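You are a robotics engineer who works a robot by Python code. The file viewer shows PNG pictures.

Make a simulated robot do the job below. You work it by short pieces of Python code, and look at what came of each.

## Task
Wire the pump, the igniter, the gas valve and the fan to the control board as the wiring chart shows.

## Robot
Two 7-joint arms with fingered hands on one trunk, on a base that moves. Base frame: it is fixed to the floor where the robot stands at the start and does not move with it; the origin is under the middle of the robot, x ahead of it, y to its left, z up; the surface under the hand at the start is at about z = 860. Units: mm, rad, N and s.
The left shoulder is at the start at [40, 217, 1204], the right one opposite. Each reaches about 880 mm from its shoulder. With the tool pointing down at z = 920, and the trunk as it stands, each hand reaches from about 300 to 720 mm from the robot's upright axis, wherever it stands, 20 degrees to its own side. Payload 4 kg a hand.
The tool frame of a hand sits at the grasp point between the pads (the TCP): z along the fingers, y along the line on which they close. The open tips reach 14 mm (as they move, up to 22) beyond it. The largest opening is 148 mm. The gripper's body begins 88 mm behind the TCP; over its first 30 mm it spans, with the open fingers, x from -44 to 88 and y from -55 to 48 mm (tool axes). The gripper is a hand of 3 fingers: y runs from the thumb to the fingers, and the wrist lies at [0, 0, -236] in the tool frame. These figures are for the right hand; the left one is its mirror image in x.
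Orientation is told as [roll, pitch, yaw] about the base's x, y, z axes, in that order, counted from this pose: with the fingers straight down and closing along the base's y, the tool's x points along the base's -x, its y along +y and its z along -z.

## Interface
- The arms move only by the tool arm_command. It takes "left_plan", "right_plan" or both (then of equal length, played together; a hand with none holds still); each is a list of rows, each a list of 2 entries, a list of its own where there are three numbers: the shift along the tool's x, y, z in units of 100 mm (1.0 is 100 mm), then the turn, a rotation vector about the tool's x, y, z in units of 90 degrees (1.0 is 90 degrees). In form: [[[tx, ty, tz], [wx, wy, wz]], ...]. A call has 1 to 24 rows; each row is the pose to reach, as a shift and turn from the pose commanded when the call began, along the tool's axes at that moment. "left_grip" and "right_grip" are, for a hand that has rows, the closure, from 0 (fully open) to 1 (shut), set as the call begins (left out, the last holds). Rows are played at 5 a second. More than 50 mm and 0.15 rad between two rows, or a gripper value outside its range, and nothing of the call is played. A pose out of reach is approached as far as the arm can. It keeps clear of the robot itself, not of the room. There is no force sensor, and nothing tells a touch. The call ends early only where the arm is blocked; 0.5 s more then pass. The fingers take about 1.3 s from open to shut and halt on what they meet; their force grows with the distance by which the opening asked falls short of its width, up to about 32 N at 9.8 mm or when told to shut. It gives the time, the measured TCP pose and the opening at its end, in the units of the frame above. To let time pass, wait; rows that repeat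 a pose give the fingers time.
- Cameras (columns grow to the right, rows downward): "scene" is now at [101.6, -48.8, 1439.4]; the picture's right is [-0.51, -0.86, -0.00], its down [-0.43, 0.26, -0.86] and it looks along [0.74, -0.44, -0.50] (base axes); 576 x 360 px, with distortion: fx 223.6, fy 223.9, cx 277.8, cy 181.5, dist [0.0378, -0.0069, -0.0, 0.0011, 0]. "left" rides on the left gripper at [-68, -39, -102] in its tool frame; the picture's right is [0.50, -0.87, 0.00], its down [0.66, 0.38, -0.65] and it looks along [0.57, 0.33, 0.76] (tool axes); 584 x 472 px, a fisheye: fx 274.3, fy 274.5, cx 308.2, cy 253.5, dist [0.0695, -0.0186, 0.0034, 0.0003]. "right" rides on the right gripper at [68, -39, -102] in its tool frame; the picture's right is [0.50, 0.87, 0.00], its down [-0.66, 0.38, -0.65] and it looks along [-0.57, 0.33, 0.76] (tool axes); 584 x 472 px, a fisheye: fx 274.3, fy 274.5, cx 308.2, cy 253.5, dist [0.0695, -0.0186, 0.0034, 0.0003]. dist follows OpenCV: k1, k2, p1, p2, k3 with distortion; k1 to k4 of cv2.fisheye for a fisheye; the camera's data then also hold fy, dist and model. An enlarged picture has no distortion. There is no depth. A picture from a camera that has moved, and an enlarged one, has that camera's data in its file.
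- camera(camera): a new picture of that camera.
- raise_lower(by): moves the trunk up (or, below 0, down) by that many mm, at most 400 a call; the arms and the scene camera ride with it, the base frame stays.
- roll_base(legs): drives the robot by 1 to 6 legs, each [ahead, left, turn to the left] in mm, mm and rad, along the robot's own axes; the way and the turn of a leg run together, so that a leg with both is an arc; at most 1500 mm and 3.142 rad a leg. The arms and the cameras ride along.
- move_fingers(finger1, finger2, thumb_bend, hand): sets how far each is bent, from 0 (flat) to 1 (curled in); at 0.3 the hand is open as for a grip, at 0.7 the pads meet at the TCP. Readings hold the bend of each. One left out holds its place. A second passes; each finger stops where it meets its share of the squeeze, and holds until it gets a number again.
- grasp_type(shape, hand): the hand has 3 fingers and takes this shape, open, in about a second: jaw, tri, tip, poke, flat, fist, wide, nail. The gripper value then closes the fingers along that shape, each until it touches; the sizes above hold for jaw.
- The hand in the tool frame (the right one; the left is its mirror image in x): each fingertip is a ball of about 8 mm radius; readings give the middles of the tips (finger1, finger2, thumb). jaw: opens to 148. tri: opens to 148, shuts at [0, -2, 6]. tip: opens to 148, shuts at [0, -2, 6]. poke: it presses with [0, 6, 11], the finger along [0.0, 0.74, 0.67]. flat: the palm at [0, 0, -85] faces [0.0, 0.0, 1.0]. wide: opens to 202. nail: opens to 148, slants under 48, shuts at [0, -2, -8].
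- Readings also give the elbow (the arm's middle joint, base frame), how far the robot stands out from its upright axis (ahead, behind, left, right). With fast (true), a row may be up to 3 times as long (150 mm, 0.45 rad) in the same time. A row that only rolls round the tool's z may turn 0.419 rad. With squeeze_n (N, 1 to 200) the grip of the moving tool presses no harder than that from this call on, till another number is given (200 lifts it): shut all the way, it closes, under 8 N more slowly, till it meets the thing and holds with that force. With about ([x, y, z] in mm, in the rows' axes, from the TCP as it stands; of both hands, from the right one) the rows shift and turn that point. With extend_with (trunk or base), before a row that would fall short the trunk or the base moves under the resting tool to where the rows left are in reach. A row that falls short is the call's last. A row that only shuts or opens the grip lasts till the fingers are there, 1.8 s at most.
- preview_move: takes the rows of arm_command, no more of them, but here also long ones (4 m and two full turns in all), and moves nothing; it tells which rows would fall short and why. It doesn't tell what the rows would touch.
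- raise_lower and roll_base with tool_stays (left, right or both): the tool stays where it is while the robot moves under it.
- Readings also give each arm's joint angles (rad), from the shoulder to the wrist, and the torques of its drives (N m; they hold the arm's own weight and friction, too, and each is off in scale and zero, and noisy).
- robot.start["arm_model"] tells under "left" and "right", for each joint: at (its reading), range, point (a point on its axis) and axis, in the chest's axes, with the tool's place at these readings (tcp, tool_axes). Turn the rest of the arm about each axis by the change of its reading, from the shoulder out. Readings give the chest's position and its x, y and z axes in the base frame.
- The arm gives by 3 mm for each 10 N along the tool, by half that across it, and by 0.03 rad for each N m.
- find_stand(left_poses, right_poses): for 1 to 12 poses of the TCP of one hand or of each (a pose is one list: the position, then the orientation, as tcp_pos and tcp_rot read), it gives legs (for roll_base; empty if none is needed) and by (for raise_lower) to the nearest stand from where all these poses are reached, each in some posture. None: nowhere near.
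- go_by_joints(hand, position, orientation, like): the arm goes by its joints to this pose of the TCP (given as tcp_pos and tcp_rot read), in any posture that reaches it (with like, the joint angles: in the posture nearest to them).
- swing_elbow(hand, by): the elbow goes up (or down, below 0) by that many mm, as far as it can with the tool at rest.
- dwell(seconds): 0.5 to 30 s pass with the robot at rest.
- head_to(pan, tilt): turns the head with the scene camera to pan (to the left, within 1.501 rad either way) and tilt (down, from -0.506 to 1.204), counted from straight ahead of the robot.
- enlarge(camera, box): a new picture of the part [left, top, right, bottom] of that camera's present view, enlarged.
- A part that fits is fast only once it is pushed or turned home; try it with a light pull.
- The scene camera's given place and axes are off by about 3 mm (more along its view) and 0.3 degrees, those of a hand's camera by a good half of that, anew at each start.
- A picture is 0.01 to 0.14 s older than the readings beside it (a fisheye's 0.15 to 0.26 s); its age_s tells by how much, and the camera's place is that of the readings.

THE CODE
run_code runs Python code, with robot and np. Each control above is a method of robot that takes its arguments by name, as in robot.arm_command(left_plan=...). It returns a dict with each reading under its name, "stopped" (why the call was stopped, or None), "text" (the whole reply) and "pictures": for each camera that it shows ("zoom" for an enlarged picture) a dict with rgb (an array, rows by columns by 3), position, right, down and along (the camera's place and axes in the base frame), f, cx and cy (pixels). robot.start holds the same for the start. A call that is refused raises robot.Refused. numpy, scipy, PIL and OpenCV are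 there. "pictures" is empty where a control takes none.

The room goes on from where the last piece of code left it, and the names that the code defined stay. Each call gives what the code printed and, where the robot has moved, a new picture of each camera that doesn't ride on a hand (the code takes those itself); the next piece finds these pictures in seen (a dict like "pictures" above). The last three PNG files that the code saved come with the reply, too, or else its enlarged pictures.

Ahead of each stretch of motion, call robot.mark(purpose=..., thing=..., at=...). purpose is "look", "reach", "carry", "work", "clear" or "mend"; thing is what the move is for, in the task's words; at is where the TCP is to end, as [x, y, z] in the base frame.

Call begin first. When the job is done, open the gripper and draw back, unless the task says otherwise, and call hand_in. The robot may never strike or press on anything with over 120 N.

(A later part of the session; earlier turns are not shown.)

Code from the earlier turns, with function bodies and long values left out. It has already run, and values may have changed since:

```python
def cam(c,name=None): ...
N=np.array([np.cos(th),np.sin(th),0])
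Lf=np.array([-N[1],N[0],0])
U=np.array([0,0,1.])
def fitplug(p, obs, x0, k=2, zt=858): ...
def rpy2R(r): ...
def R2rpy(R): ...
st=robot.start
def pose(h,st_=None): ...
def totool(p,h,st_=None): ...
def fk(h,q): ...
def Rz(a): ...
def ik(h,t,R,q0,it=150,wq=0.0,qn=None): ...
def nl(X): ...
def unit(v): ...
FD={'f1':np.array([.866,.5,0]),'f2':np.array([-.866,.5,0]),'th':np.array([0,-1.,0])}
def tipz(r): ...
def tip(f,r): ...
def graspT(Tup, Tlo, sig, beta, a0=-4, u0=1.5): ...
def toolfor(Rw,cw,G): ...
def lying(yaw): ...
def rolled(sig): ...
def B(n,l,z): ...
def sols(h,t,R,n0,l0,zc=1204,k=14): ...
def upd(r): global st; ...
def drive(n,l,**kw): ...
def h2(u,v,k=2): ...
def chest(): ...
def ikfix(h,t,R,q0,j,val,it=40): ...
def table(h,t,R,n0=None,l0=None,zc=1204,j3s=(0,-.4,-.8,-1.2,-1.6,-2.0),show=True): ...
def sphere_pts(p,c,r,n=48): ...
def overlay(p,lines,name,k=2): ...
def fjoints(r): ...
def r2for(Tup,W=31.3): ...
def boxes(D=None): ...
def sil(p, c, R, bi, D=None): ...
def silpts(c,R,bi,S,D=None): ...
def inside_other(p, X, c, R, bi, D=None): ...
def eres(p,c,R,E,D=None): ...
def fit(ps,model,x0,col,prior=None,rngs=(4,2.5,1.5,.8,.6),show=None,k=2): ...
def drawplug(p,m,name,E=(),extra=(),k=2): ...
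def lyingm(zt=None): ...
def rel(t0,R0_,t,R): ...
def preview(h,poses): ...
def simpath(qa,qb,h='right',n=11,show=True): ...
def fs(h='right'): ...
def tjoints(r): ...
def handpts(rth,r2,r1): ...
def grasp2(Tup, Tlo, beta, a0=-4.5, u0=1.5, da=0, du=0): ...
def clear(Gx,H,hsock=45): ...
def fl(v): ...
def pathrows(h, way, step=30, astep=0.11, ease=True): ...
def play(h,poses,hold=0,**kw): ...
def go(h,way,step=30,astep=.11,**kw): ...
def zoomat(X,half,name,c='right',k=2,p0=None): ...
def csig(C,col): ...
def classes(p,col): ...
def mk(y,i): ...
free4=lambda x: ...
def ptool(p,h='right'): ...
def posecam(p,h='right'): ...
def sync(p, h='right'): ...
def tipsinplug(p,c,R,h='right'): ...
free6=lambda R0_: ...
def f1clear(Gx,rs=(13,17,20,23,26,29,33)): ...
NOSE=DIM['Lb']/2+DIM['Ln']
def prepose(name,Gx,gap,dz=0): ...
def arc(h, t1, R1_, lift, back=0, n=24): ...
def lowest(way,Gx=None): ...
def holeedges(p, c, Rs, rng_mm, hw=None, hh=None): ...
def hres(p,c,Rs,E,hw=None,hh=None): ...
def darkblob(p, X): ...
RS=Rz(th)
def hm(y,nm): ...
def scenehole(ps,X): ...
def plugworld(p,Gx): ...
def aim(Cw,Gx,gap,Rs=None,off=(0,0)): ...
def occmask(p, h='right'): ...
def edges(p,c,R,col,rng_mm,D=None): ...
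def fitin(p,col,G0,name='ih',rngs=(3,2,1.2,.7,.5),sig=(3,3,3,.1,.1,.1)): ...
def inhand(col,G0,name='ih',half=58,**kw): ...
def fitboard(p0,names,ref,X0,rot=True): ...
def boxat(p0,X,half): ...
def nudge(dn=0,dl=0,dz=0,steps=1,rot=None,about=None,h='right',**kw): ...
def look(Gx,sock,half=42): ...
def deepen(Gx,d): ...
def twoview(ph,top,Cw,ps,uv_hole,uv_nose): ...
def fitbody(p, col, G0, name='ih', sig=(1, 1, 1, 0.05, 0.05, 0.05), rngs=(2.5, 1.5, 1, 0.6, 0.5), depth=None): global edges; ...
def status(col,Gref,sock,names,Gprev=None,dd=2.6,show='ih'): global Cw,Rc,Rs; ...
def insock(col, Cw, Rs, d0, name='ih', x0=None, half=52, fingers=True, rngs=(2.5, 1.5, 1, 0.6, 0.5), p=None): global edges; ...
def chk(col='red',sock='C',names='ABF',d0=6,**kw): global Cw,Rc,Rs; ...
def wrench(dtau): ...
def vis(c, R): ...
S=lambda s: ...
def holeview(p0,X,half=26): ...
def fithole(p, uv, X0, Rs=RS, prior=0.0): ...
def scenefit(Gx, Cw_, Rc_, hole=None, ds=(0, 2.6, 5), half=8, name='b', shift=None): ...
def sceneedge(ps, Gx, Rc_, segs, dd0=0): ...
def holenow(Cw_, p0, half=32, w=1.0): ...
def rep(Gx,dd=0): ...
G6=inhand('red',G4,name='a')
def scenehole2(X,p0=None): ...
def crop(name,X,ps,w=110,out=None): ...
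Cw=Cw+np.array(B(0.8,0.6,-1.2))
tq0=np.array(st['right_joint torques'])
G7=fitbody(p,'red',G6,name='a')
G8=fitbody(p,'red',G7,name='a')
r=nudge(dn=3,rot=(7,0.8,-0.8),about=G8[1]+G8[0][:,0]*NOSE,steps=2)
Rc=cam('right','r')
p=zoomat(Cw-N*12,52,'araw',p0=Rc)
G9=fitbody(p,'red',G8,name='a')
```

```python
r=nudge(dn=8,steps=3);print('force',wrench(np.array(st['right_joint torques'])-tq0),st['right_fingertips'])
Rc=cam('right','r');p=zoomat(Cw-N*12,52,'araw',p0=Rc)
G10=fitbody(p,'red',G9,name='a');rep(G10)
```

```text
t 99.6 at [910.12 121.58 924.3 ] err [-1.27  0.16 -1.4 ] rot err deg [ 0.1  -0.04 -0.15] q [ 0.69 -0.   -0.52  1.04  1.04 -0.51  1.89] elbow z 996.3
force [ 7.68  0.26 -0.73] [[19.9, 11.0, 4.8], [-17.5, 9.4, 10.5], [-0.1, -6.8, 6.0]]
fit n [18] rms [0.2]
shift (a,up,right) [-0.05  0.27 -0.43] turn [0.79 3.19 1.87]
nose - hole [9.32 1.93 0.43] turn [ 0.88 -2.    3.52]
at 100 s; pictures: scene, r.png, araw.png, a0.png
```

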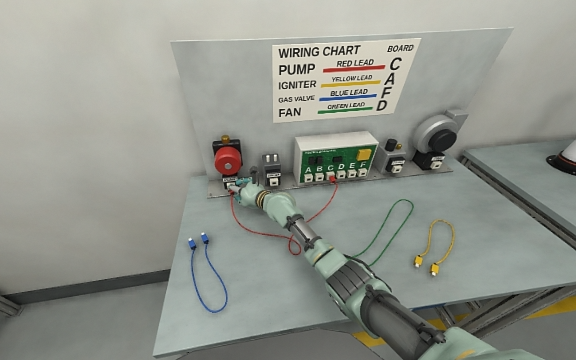

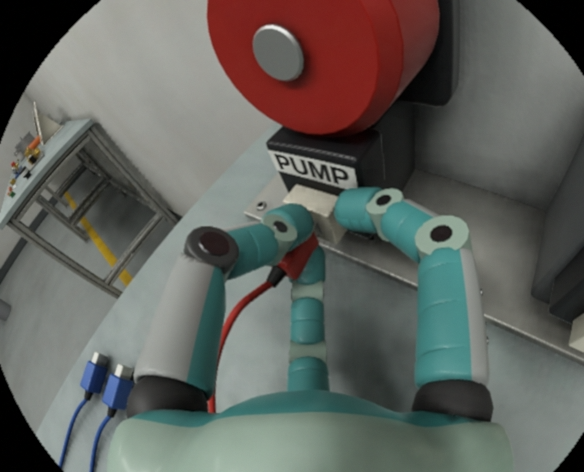

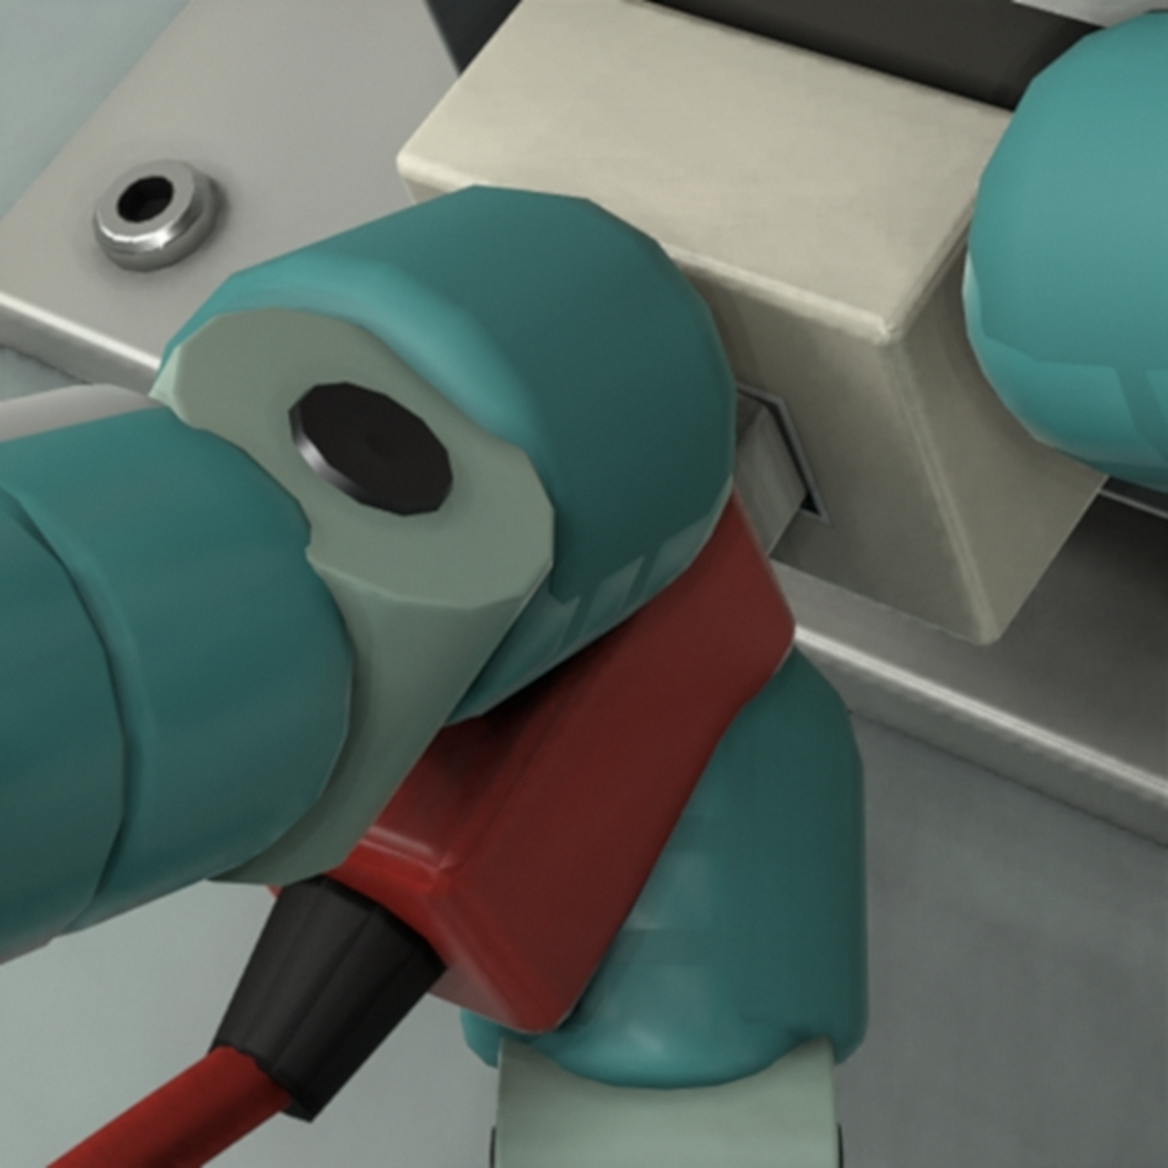

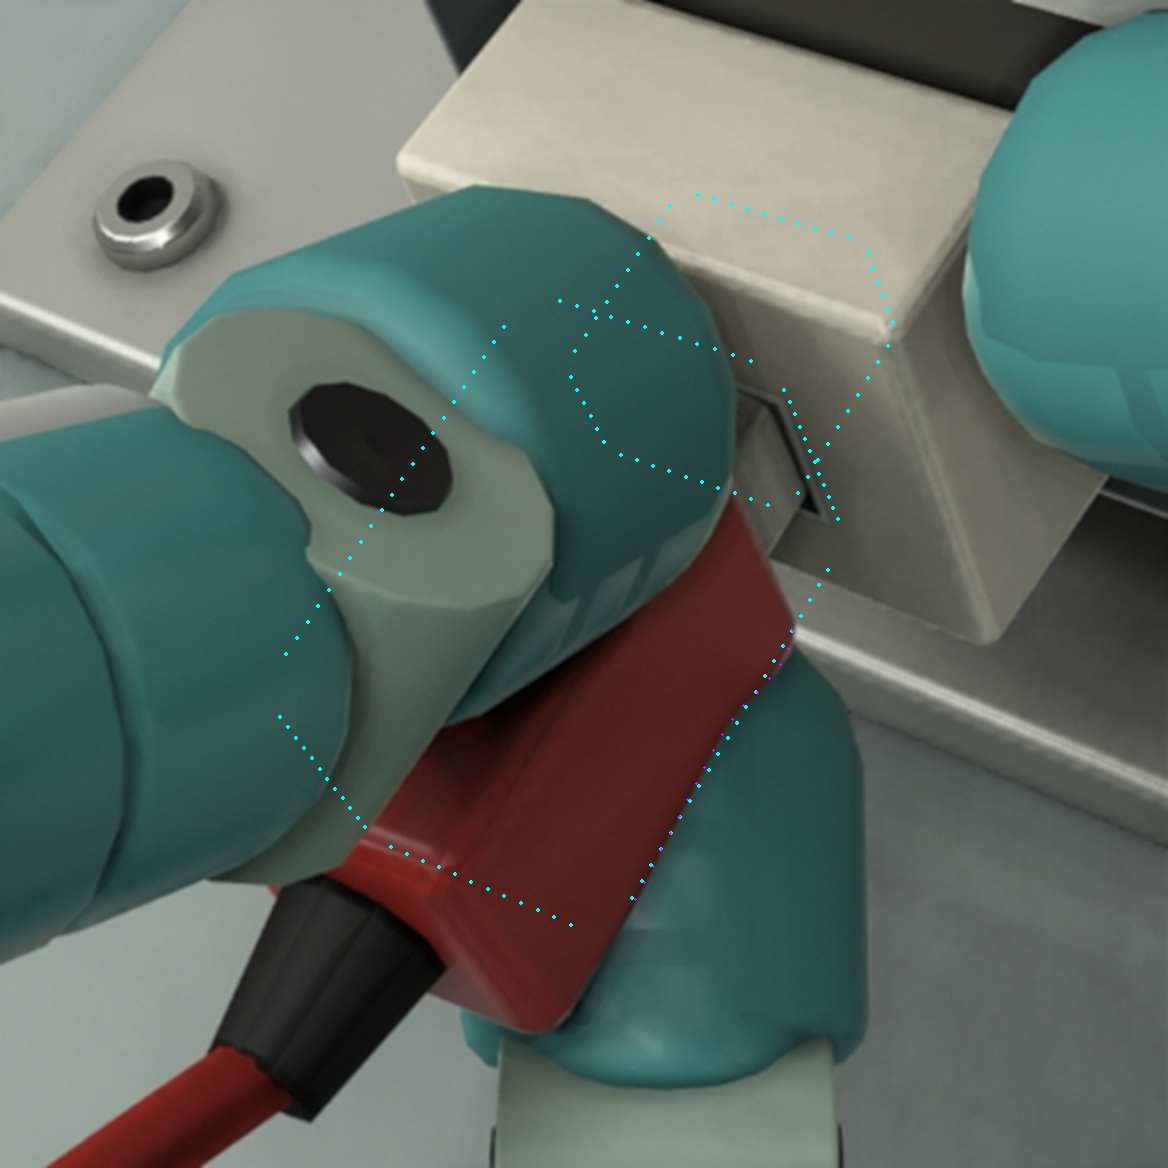

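```python
r=nudge(dn=-2,dz=0.6)
r=upd(robot.move_fingers(finger1=0.58,finger2=0.565,hand='right'));print(st['right_bend'],st['right_fingertips'],'force',wrench(np.array(st['right_joint torques'])-tq0))
Rc=cam('right','r');Rs=RS
x,Gi=insock('red',Cw,RS,3.8,name='a',half=58)
```

```text
t 100.3 at [909.51 122.1  926.  ] err [1.39 0.53 1.1 ] rot err deg [-0.14 -0.2  -0.1 ] q [ 0.69 -0.   -0.51  1.05  1.03 -0.51  1.9 ] elbow z 993.5
[0.6, 0.56, 0.7] [[23.5, 12.7, 4.2], [-27.2, 15.0, 11.8], [0.6, -7.1, 6.7]] force [ 8.98  0.13 -0.59]
fit n [38] rms [0.07]
depth 3.0 off [-0.83  0.02] turn [-0.25 -1.81  2.73] tips (a,up,right) [ 22.65  18.77  28.26  -1.39 -17.89   1.57   6.2   17.16   2.78]
at 102 s; pictures: scene, r.png, araw.png, a0.png
```

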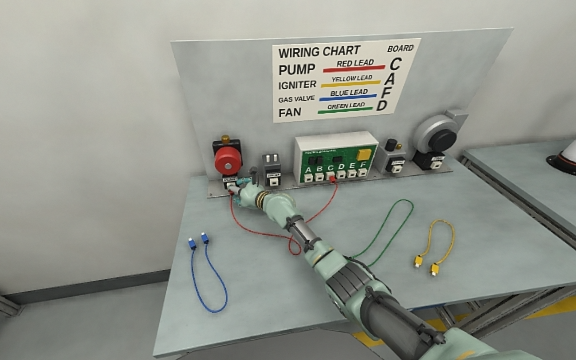

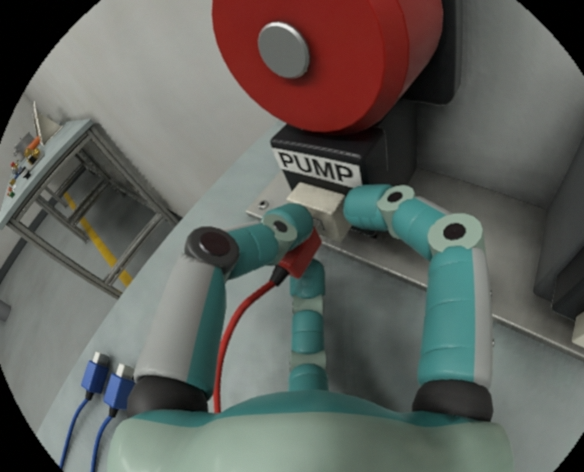

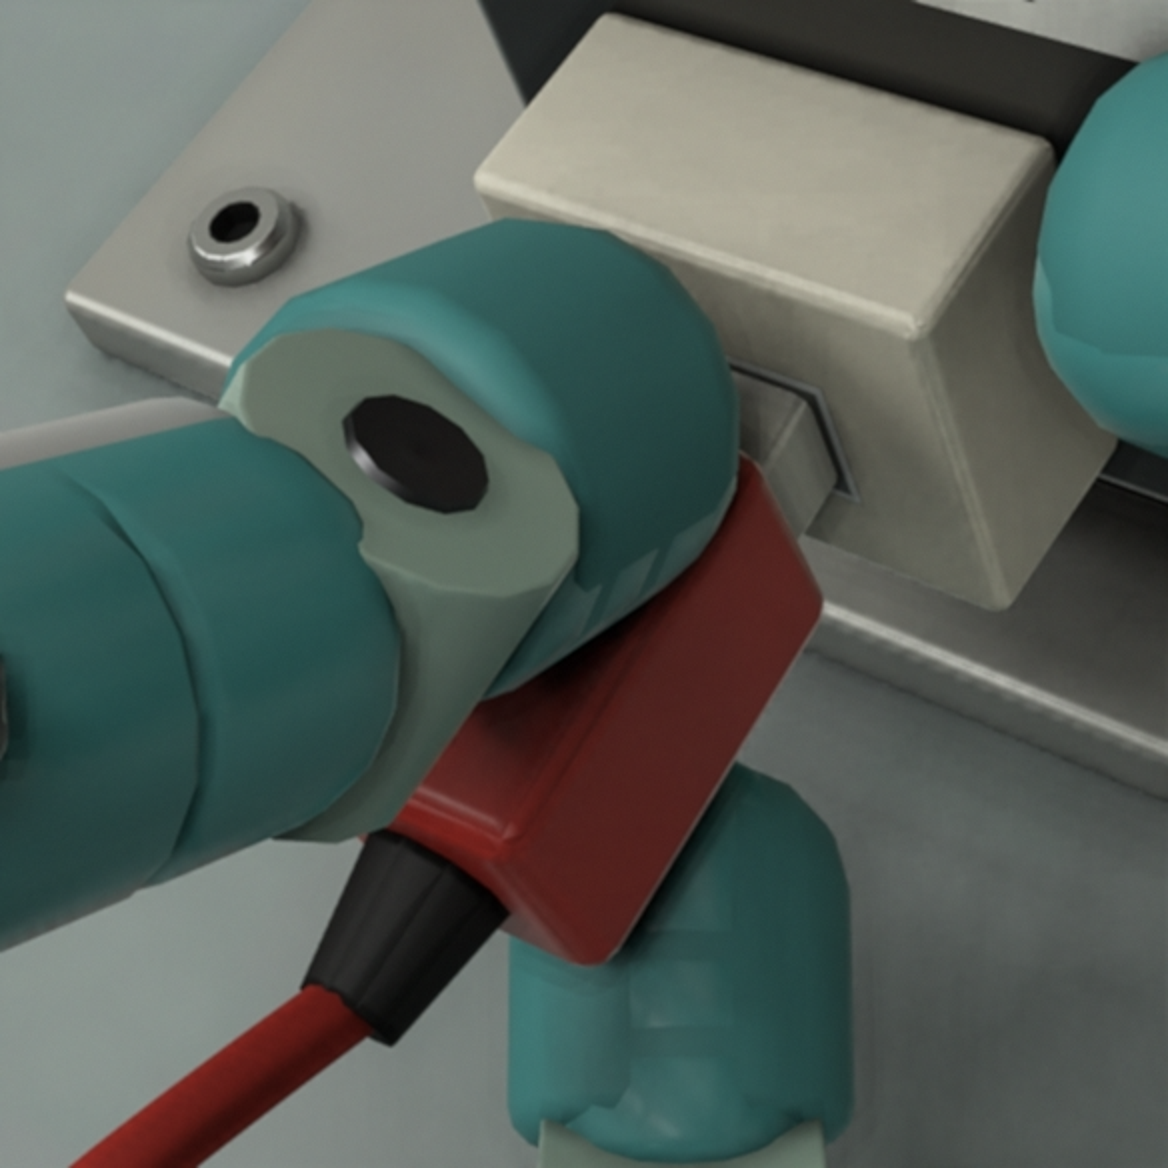

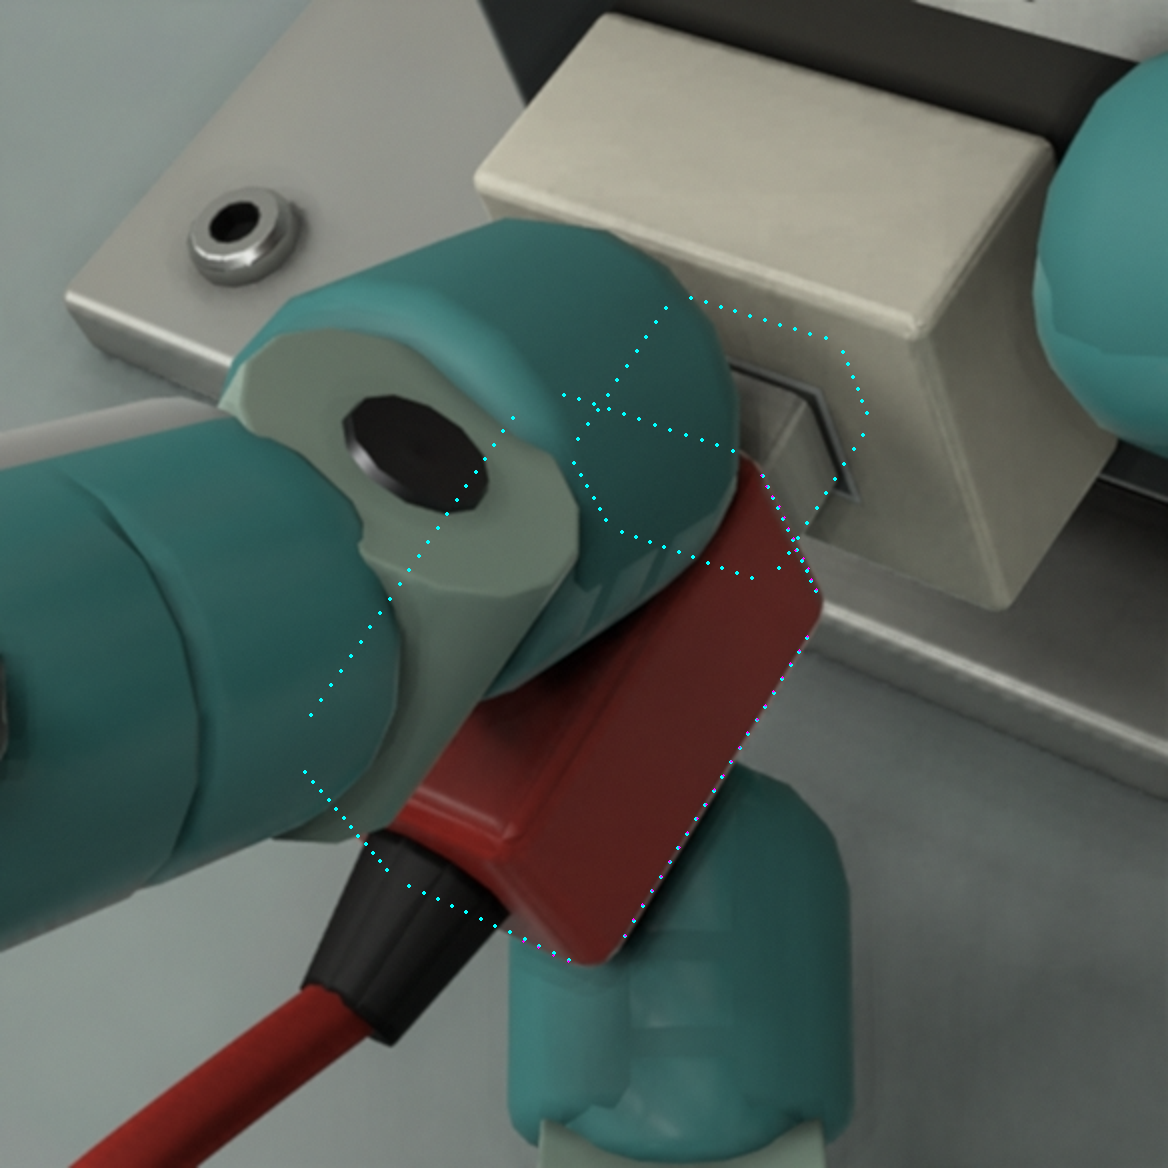

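```python
def rearpose(Cw_,d,R,a=-24.,up=13.,right=None,lat=0.):
    # hand pose (turn R kept) with the thumb's tip behind the rear face and the boot on the line on which the lower finger shuts
    Tt=np.array([0,-5.8,5.0]);T2=FD['f2']*17.5+[0,0,7];v=nl(R@(Tt-T2));right=-v[1]/v[2]*up if right is None else right
    X=Cw_+N*(d-NOSE+a)+U*up-Lf*(right-lat);print('thumb - finger (n,l,z)',v,'thumb right %.1f'%right);return X-R@Tt,R
print(Gi[1],Gi[0].T.ravel())
sync(Rc);t,R=pose('right');t1,_=rearpose(Cw,3.3,R,lat=-1.2,up=12.6);print(nl(t1-t))
d_=nl(t1-t);way=[(t+B(-12,0,.4),R),(t+B(-23,d_[1]*.5,0),R),(t+B(d_[0]+2,d_[1],d_[2]*.5),R),(t1,R)];lowest(way)
robot.mark(purpose='work',thing='red plug in the pump socket: tips behind it to press it home',at=fl(t1))
r=play('right',way);print(st['right_fingertips'],'force',wrench(np.array(st['right_joint torques'])-tq0))
Rc=cam('right','r');Cw=holenow(Cw,Rc)
x,Gi=insock('red',Cw,RS,3.3,name='a',half=58)
```

```text
[-15.53   1.67   8.55] [ 0.6   0.23  0.77  0.65 -0.7  -0.29  0.47  0.67 -0.57]
thumb - finger (n,l,z) [ 3.42  1.74 20.75] thumb right -1.1
[-28.27   5.67  -3.32]
lowest (np.float64(15.748834047498121), 'f2pip') foremost (np.float64(931.8325235398889), 'f1tip')
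t 103.2 at [883.   127.46 923.  ] err [2.22 0.36 0.89] rot err deg [-0.13  0.07  0.08] q [ 0.59 -0.01 -0.48  1.2   0.89 -0.58  2.03] elbow z 969.5
[[37.0, 21.4, 6.4], [-28.2, 17.4, 5.7], [0.6, -5.8, 6.4]] force [ 1.02  0.63 -0.53]
hole {'r': 11, 't': 10} rms 0.021 [925.85 134.1  911.88] moved [-0.36 -0.02 -0.3 ]
fit n [64] rms [0.03]
depth 3.2 off [0.03 0.12] turn [-1.11 -3.2   1.71] tips (a,up,right) [ 10.92  18.67  33.79 -31.23 -18.95   1.   -18.03  15.54  -1.09]
at 103 s; pictures: scene, r.png, araw.png, a0.png
```

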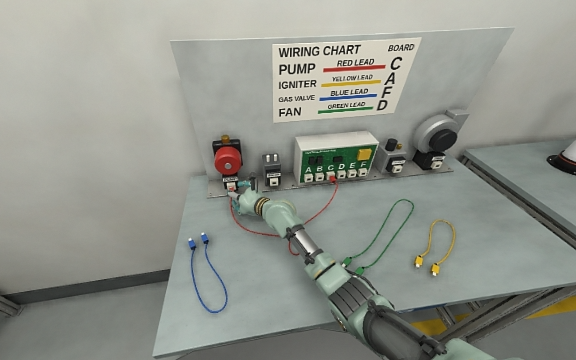

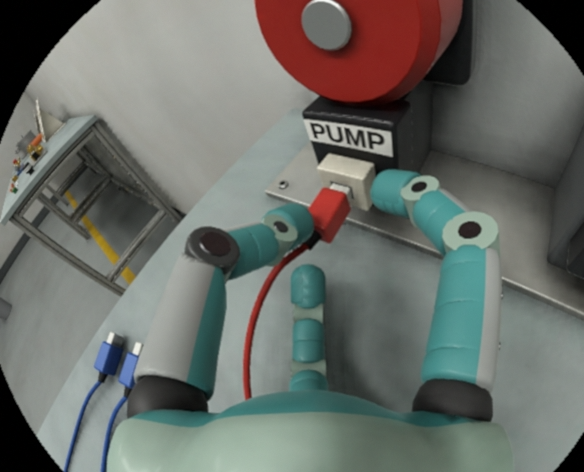

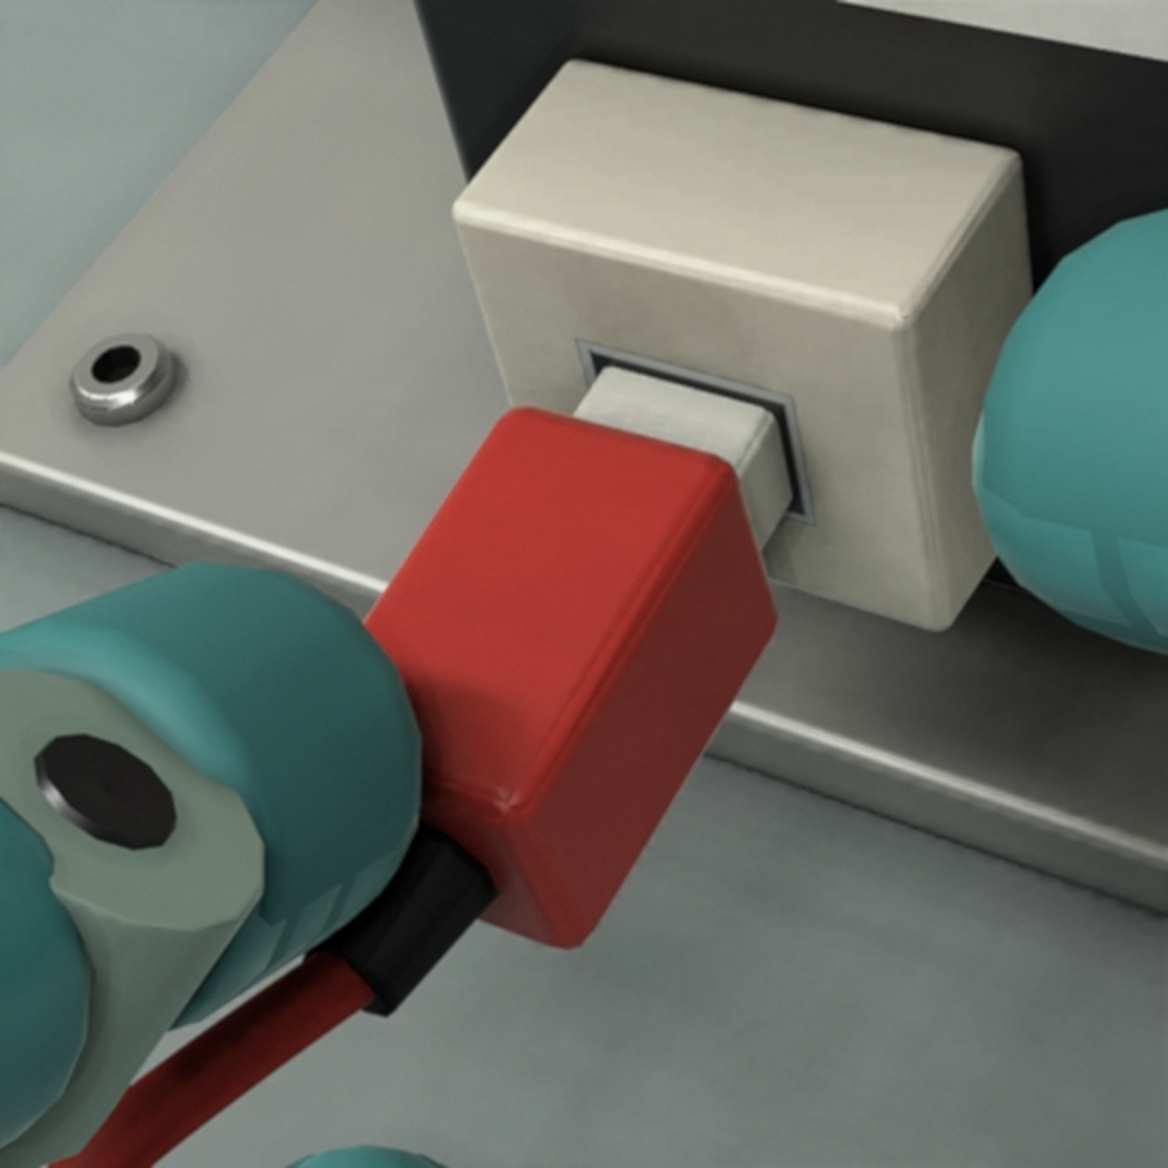

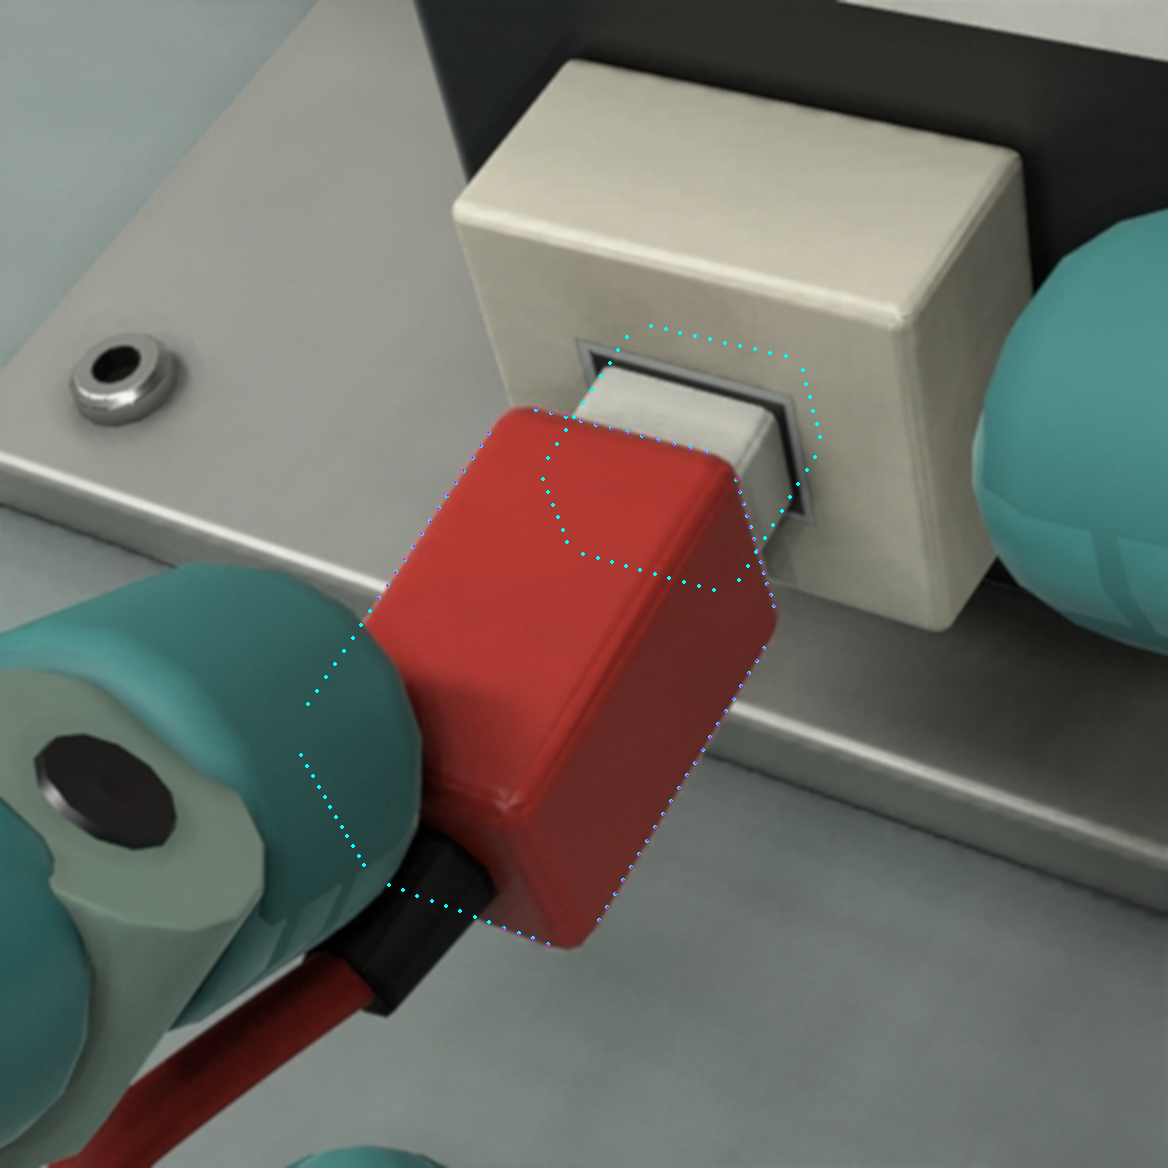

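```python
r=nudge(dn=-5.5,dz=-1.2,dl=-0.6)
r=upd(robot.move_fingers(finger2=0.685,hand='right'));print(st['right_bend'],st['right_fingertips']);tq0=np.array(st['right_joint torques'])
Rc=cam('right','r');Cw=holenow(Cw,Rc)
x,Gi=insock('red',Cw,RS,3.3,name='a',half=62)
```

```text
t 104.4 at [877.98 128.76 922.3 ] err [0.48 1.9  0.5 ] rot err deg [0. 0. 0.] q [ 0.58 -0.01 -0.48  1.23  0.87 -0.59  2.04] elbow z 970.6
[0.51, 0.67, 0.7] [[37.0, 21.4, 6.4], [-10.6, 5.2, 7.9], [0.6, -5.8, 6.4]]
hole {'r': 11, 't': 11} rms 0.019 [925.36 134.3  911.58] moved [-0.5   0.19 -0.3 ]
fit n [72] rms [0.03]
depth 3.2 off [0.14 0.28] turn [-1.48 -0.03  1.17] tips (a,up,right) [  4.04  17.35  33.2  -27.5   -2.72  -0.45 -24.99  12.81  -1.46]
at 106 s; pictures: scene, r.png, araw.png, a0.png
```

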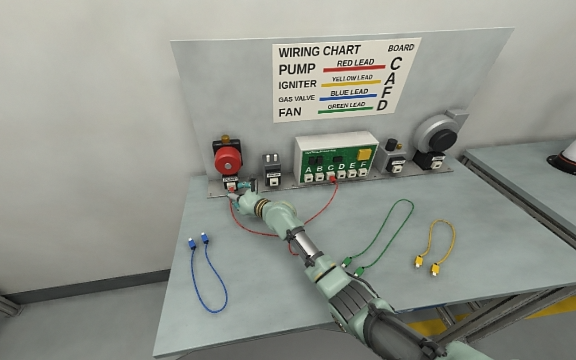

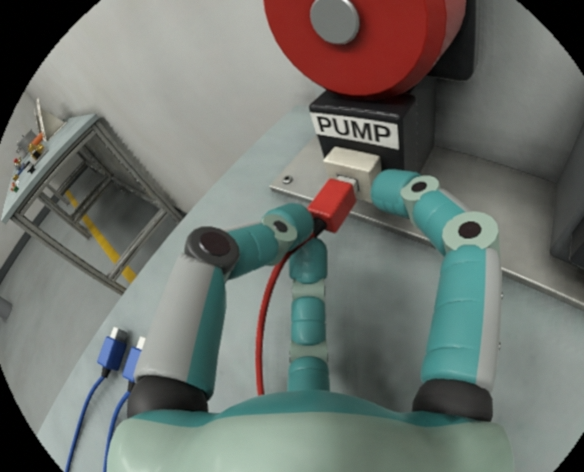

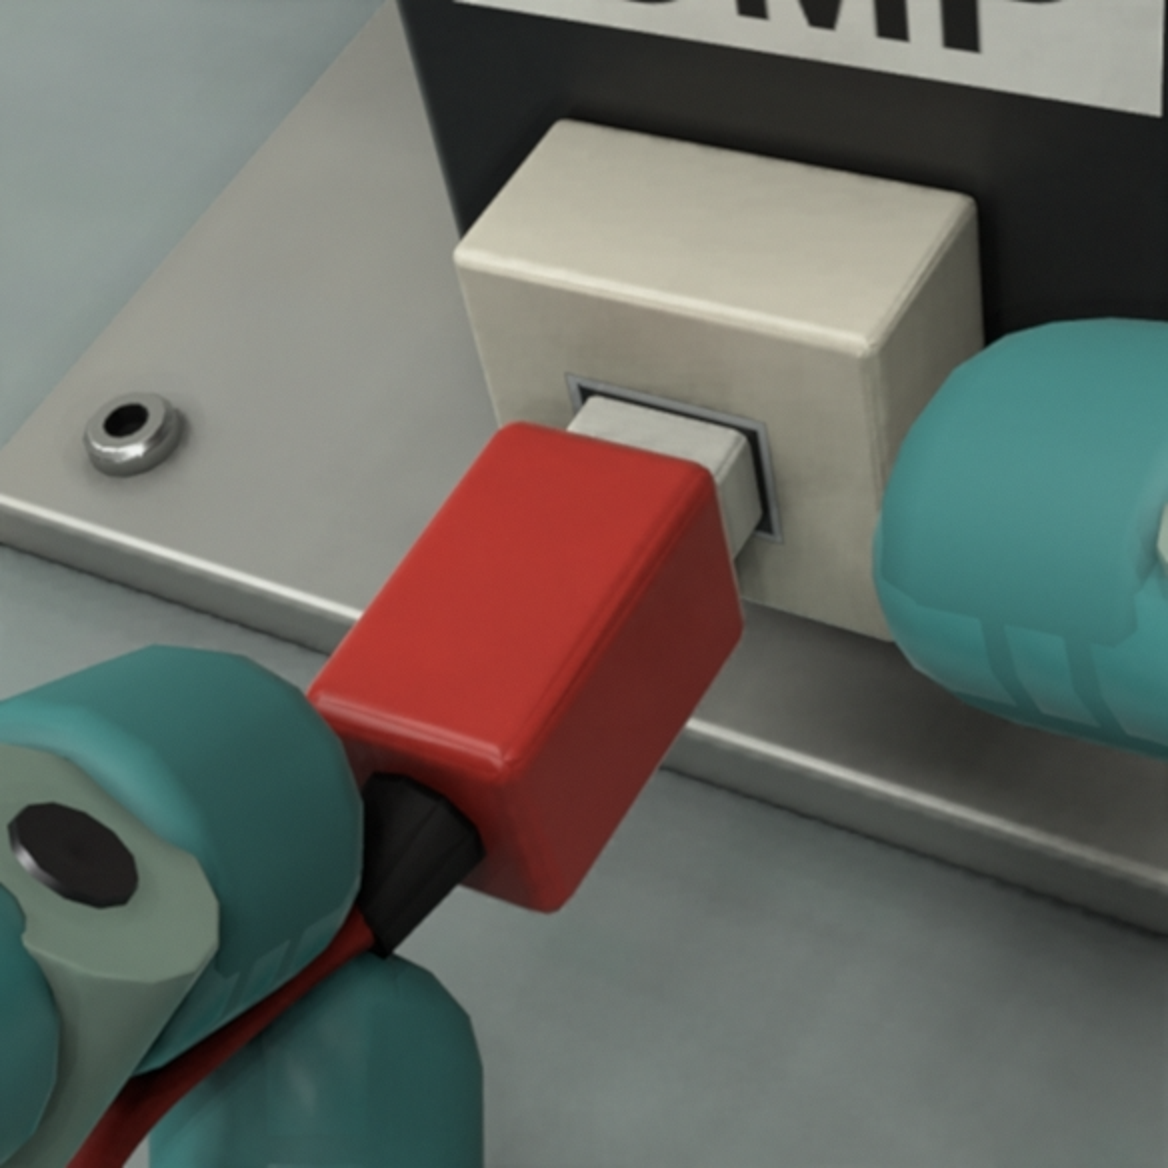

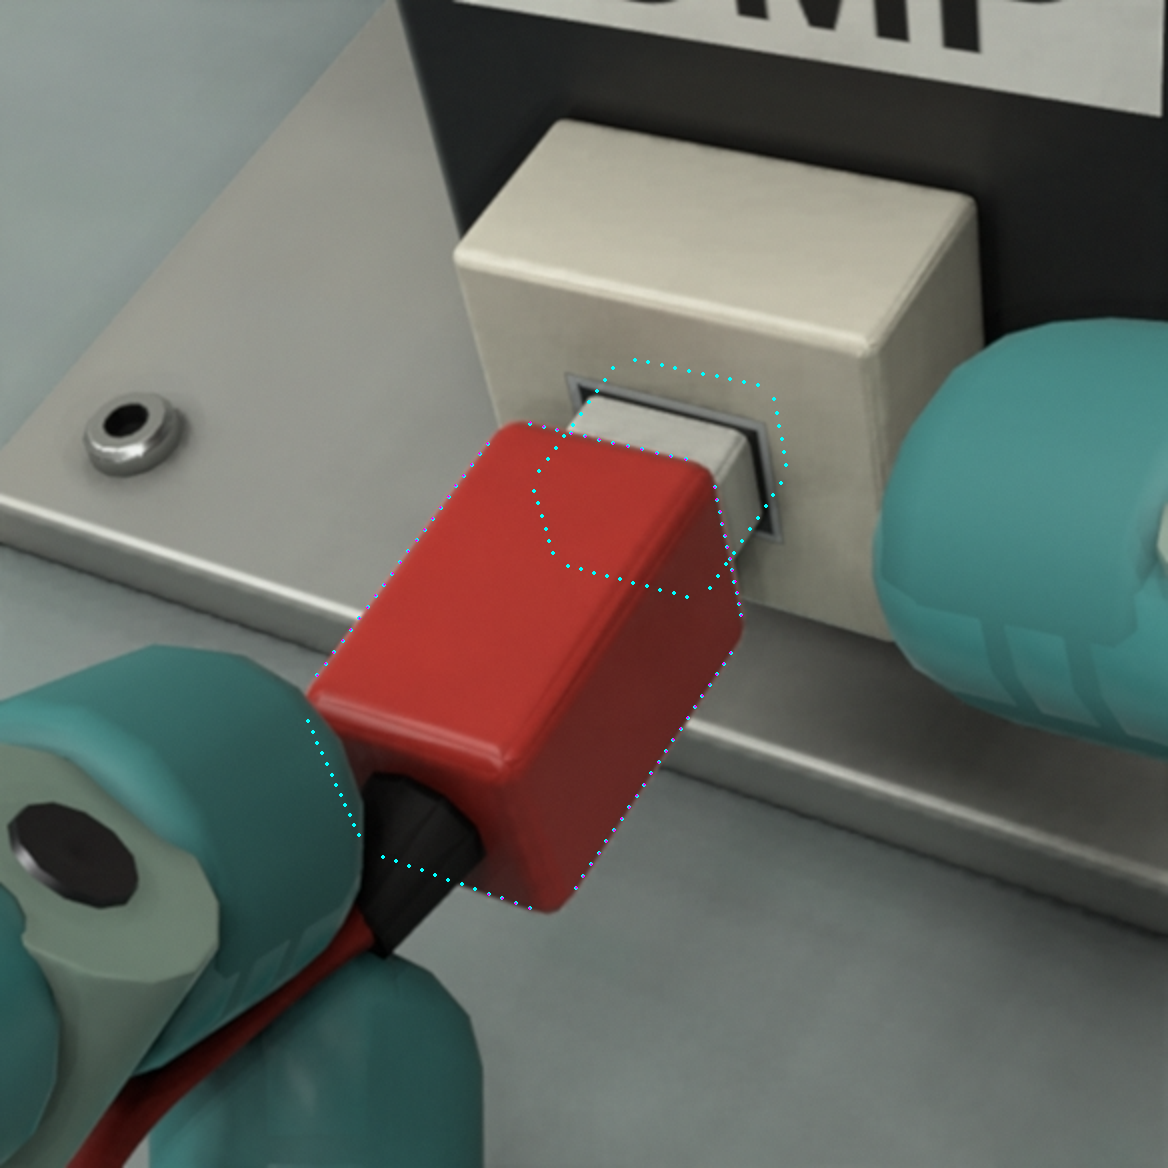

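```python
robot.mark(purpose='work',thing='red plug: press it home in the pump socket',at=fl(pose('right')[0]+N*16))
r=nudge(dn=14,dz=-1.0,dl=-.3,steps=4);print(st['right_fingertips'],'force',wrench(np.array(st['right_joint torques'])-tq0))
Rc=cam('right','r');Cw=holenow(Cw,Rc)
x,Gi=insock('red',Cw,RS,6,name='a',half=62,rngs=(4,2.5,1.5,1,.6))
```

```text
t 107.2 at [885.19 128.77 920.6 ] err [-6.18  0.1  -0.4 ] rot err deg [-0.03  0.14  0.23] q [ 0.62 -0.01 -0.5   1.16  0.93 -0.56  2.  ] elbow z 974.6
[[37.0, 21.4, 6.4], [-10.8, 5.1, 6.0], [-0.3, -7.0, 6.1]] force [12.75  1.08 -0.68]
hole {'r': 4} rms 0.111 [925.76 133.79 911.56] moved [ 0.4  -0.51 -0.02]
fit n [71] rms [0.03]
depth 8.3 off [0.71 0.87] turn [-2.63 -0.21  0.41] tips (a,up,right) [  7.13  14.54  32.62 -26.67  -4.32   0.18 -23.65  11.16  -2.59]
at 107 s; pictures: scene, r.png, araw.png, a0.png
```

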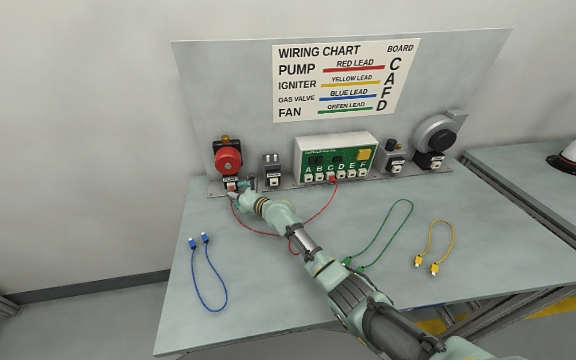

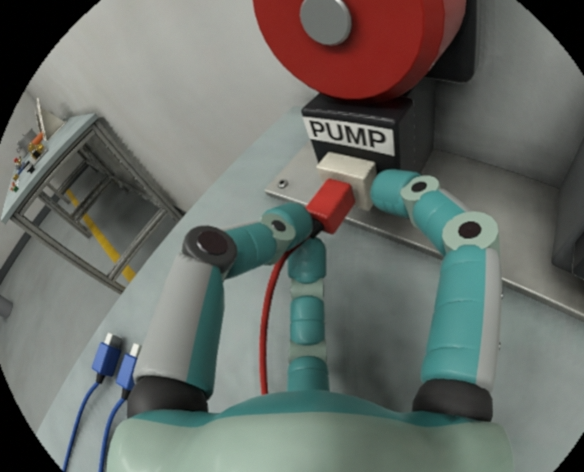

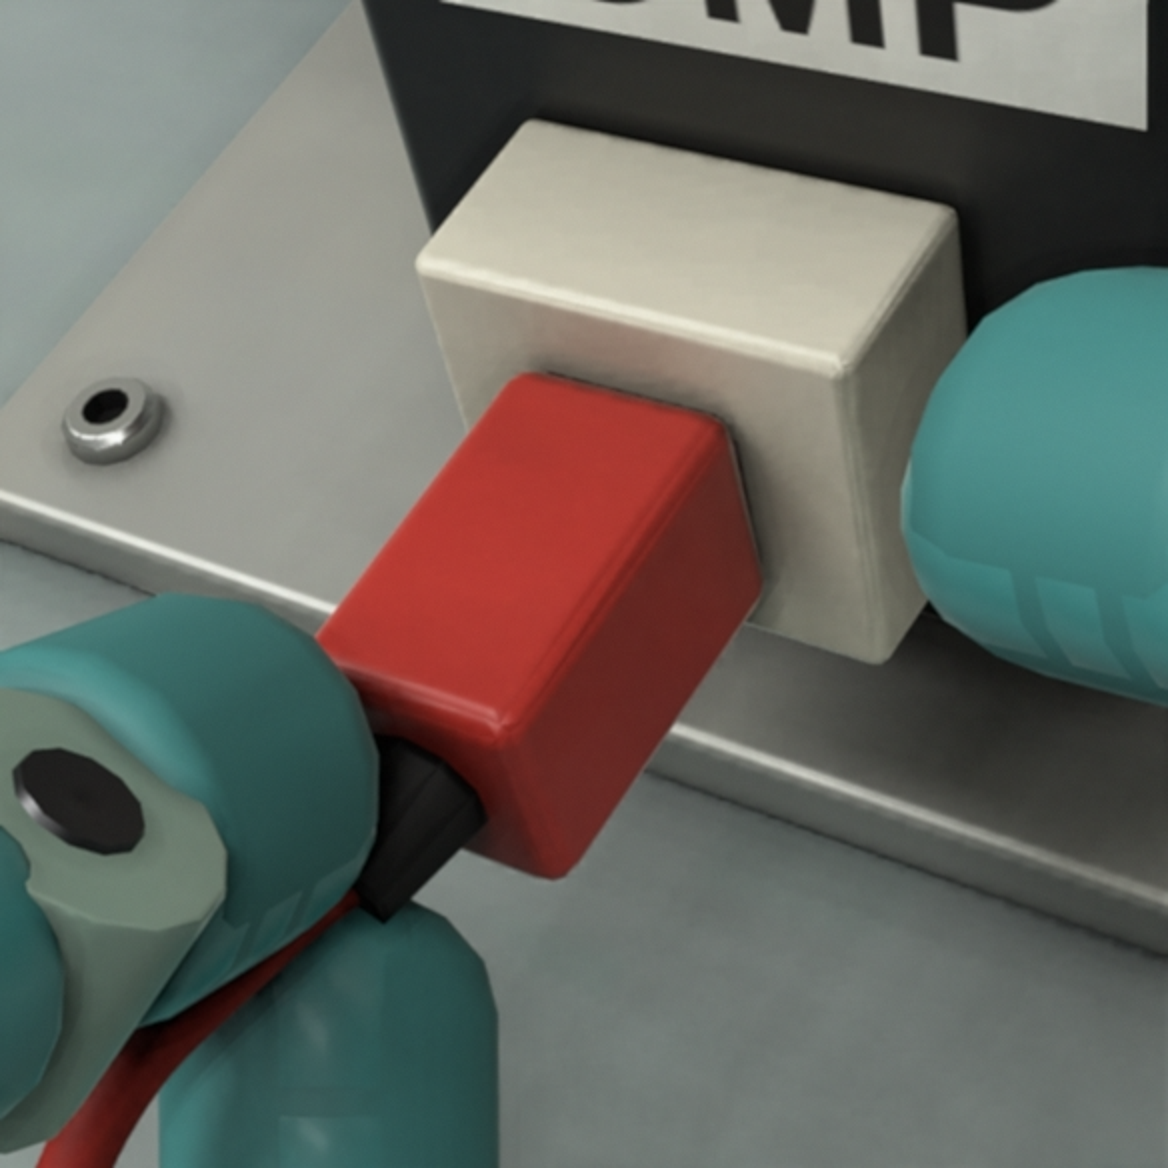

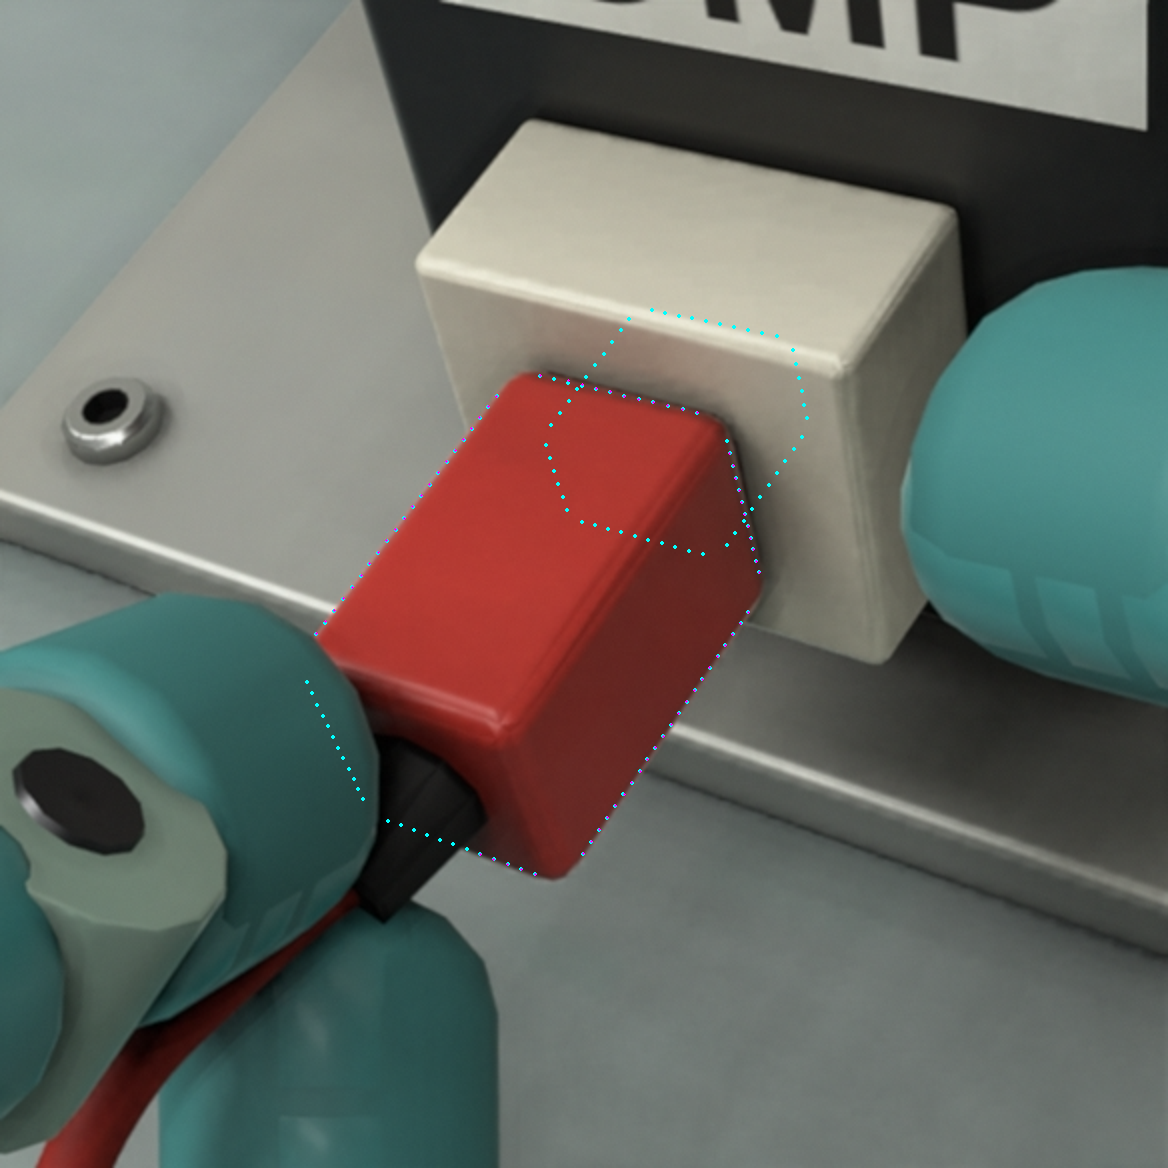

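```python
r=nudge(dn=5,dz=-.3,steps=2);print(st['right_fingertips'],'force',wrench(np.array(st['right_joint torques'])-tq0))
Rc=cam('right','r')
x,Gi=insock('red',Cw,RS,9.5,name='a',half=62)
```

```text
t 108.1 at [889.96 129.08 919.6 ] err [-0.23  0.31 -0.7 ] rot err deg [0.09 0.07 0.11] q [ 0.64 -0.   -0.51  1.12  0.96 -0.53  1.96] elbow z 979.1
[[37.0, 21.4, 6.4], [-11.2, 7.1, 5.6], [-0.6, -8.1, 5.4]] force [15.54 -0.9  -1.25]
fit n [21] rms [0.17]
depth 9.9 off [0.68 0.04] turn [-7.4   8.6  -2.16] tips (a,up,right) [ 10.8   11.88  33.16 -21.03 -11.08   1.73 -22.05   7.18  -1.25]
at 108 s; pictures: scene, r.png, araw.png, a0.png
```

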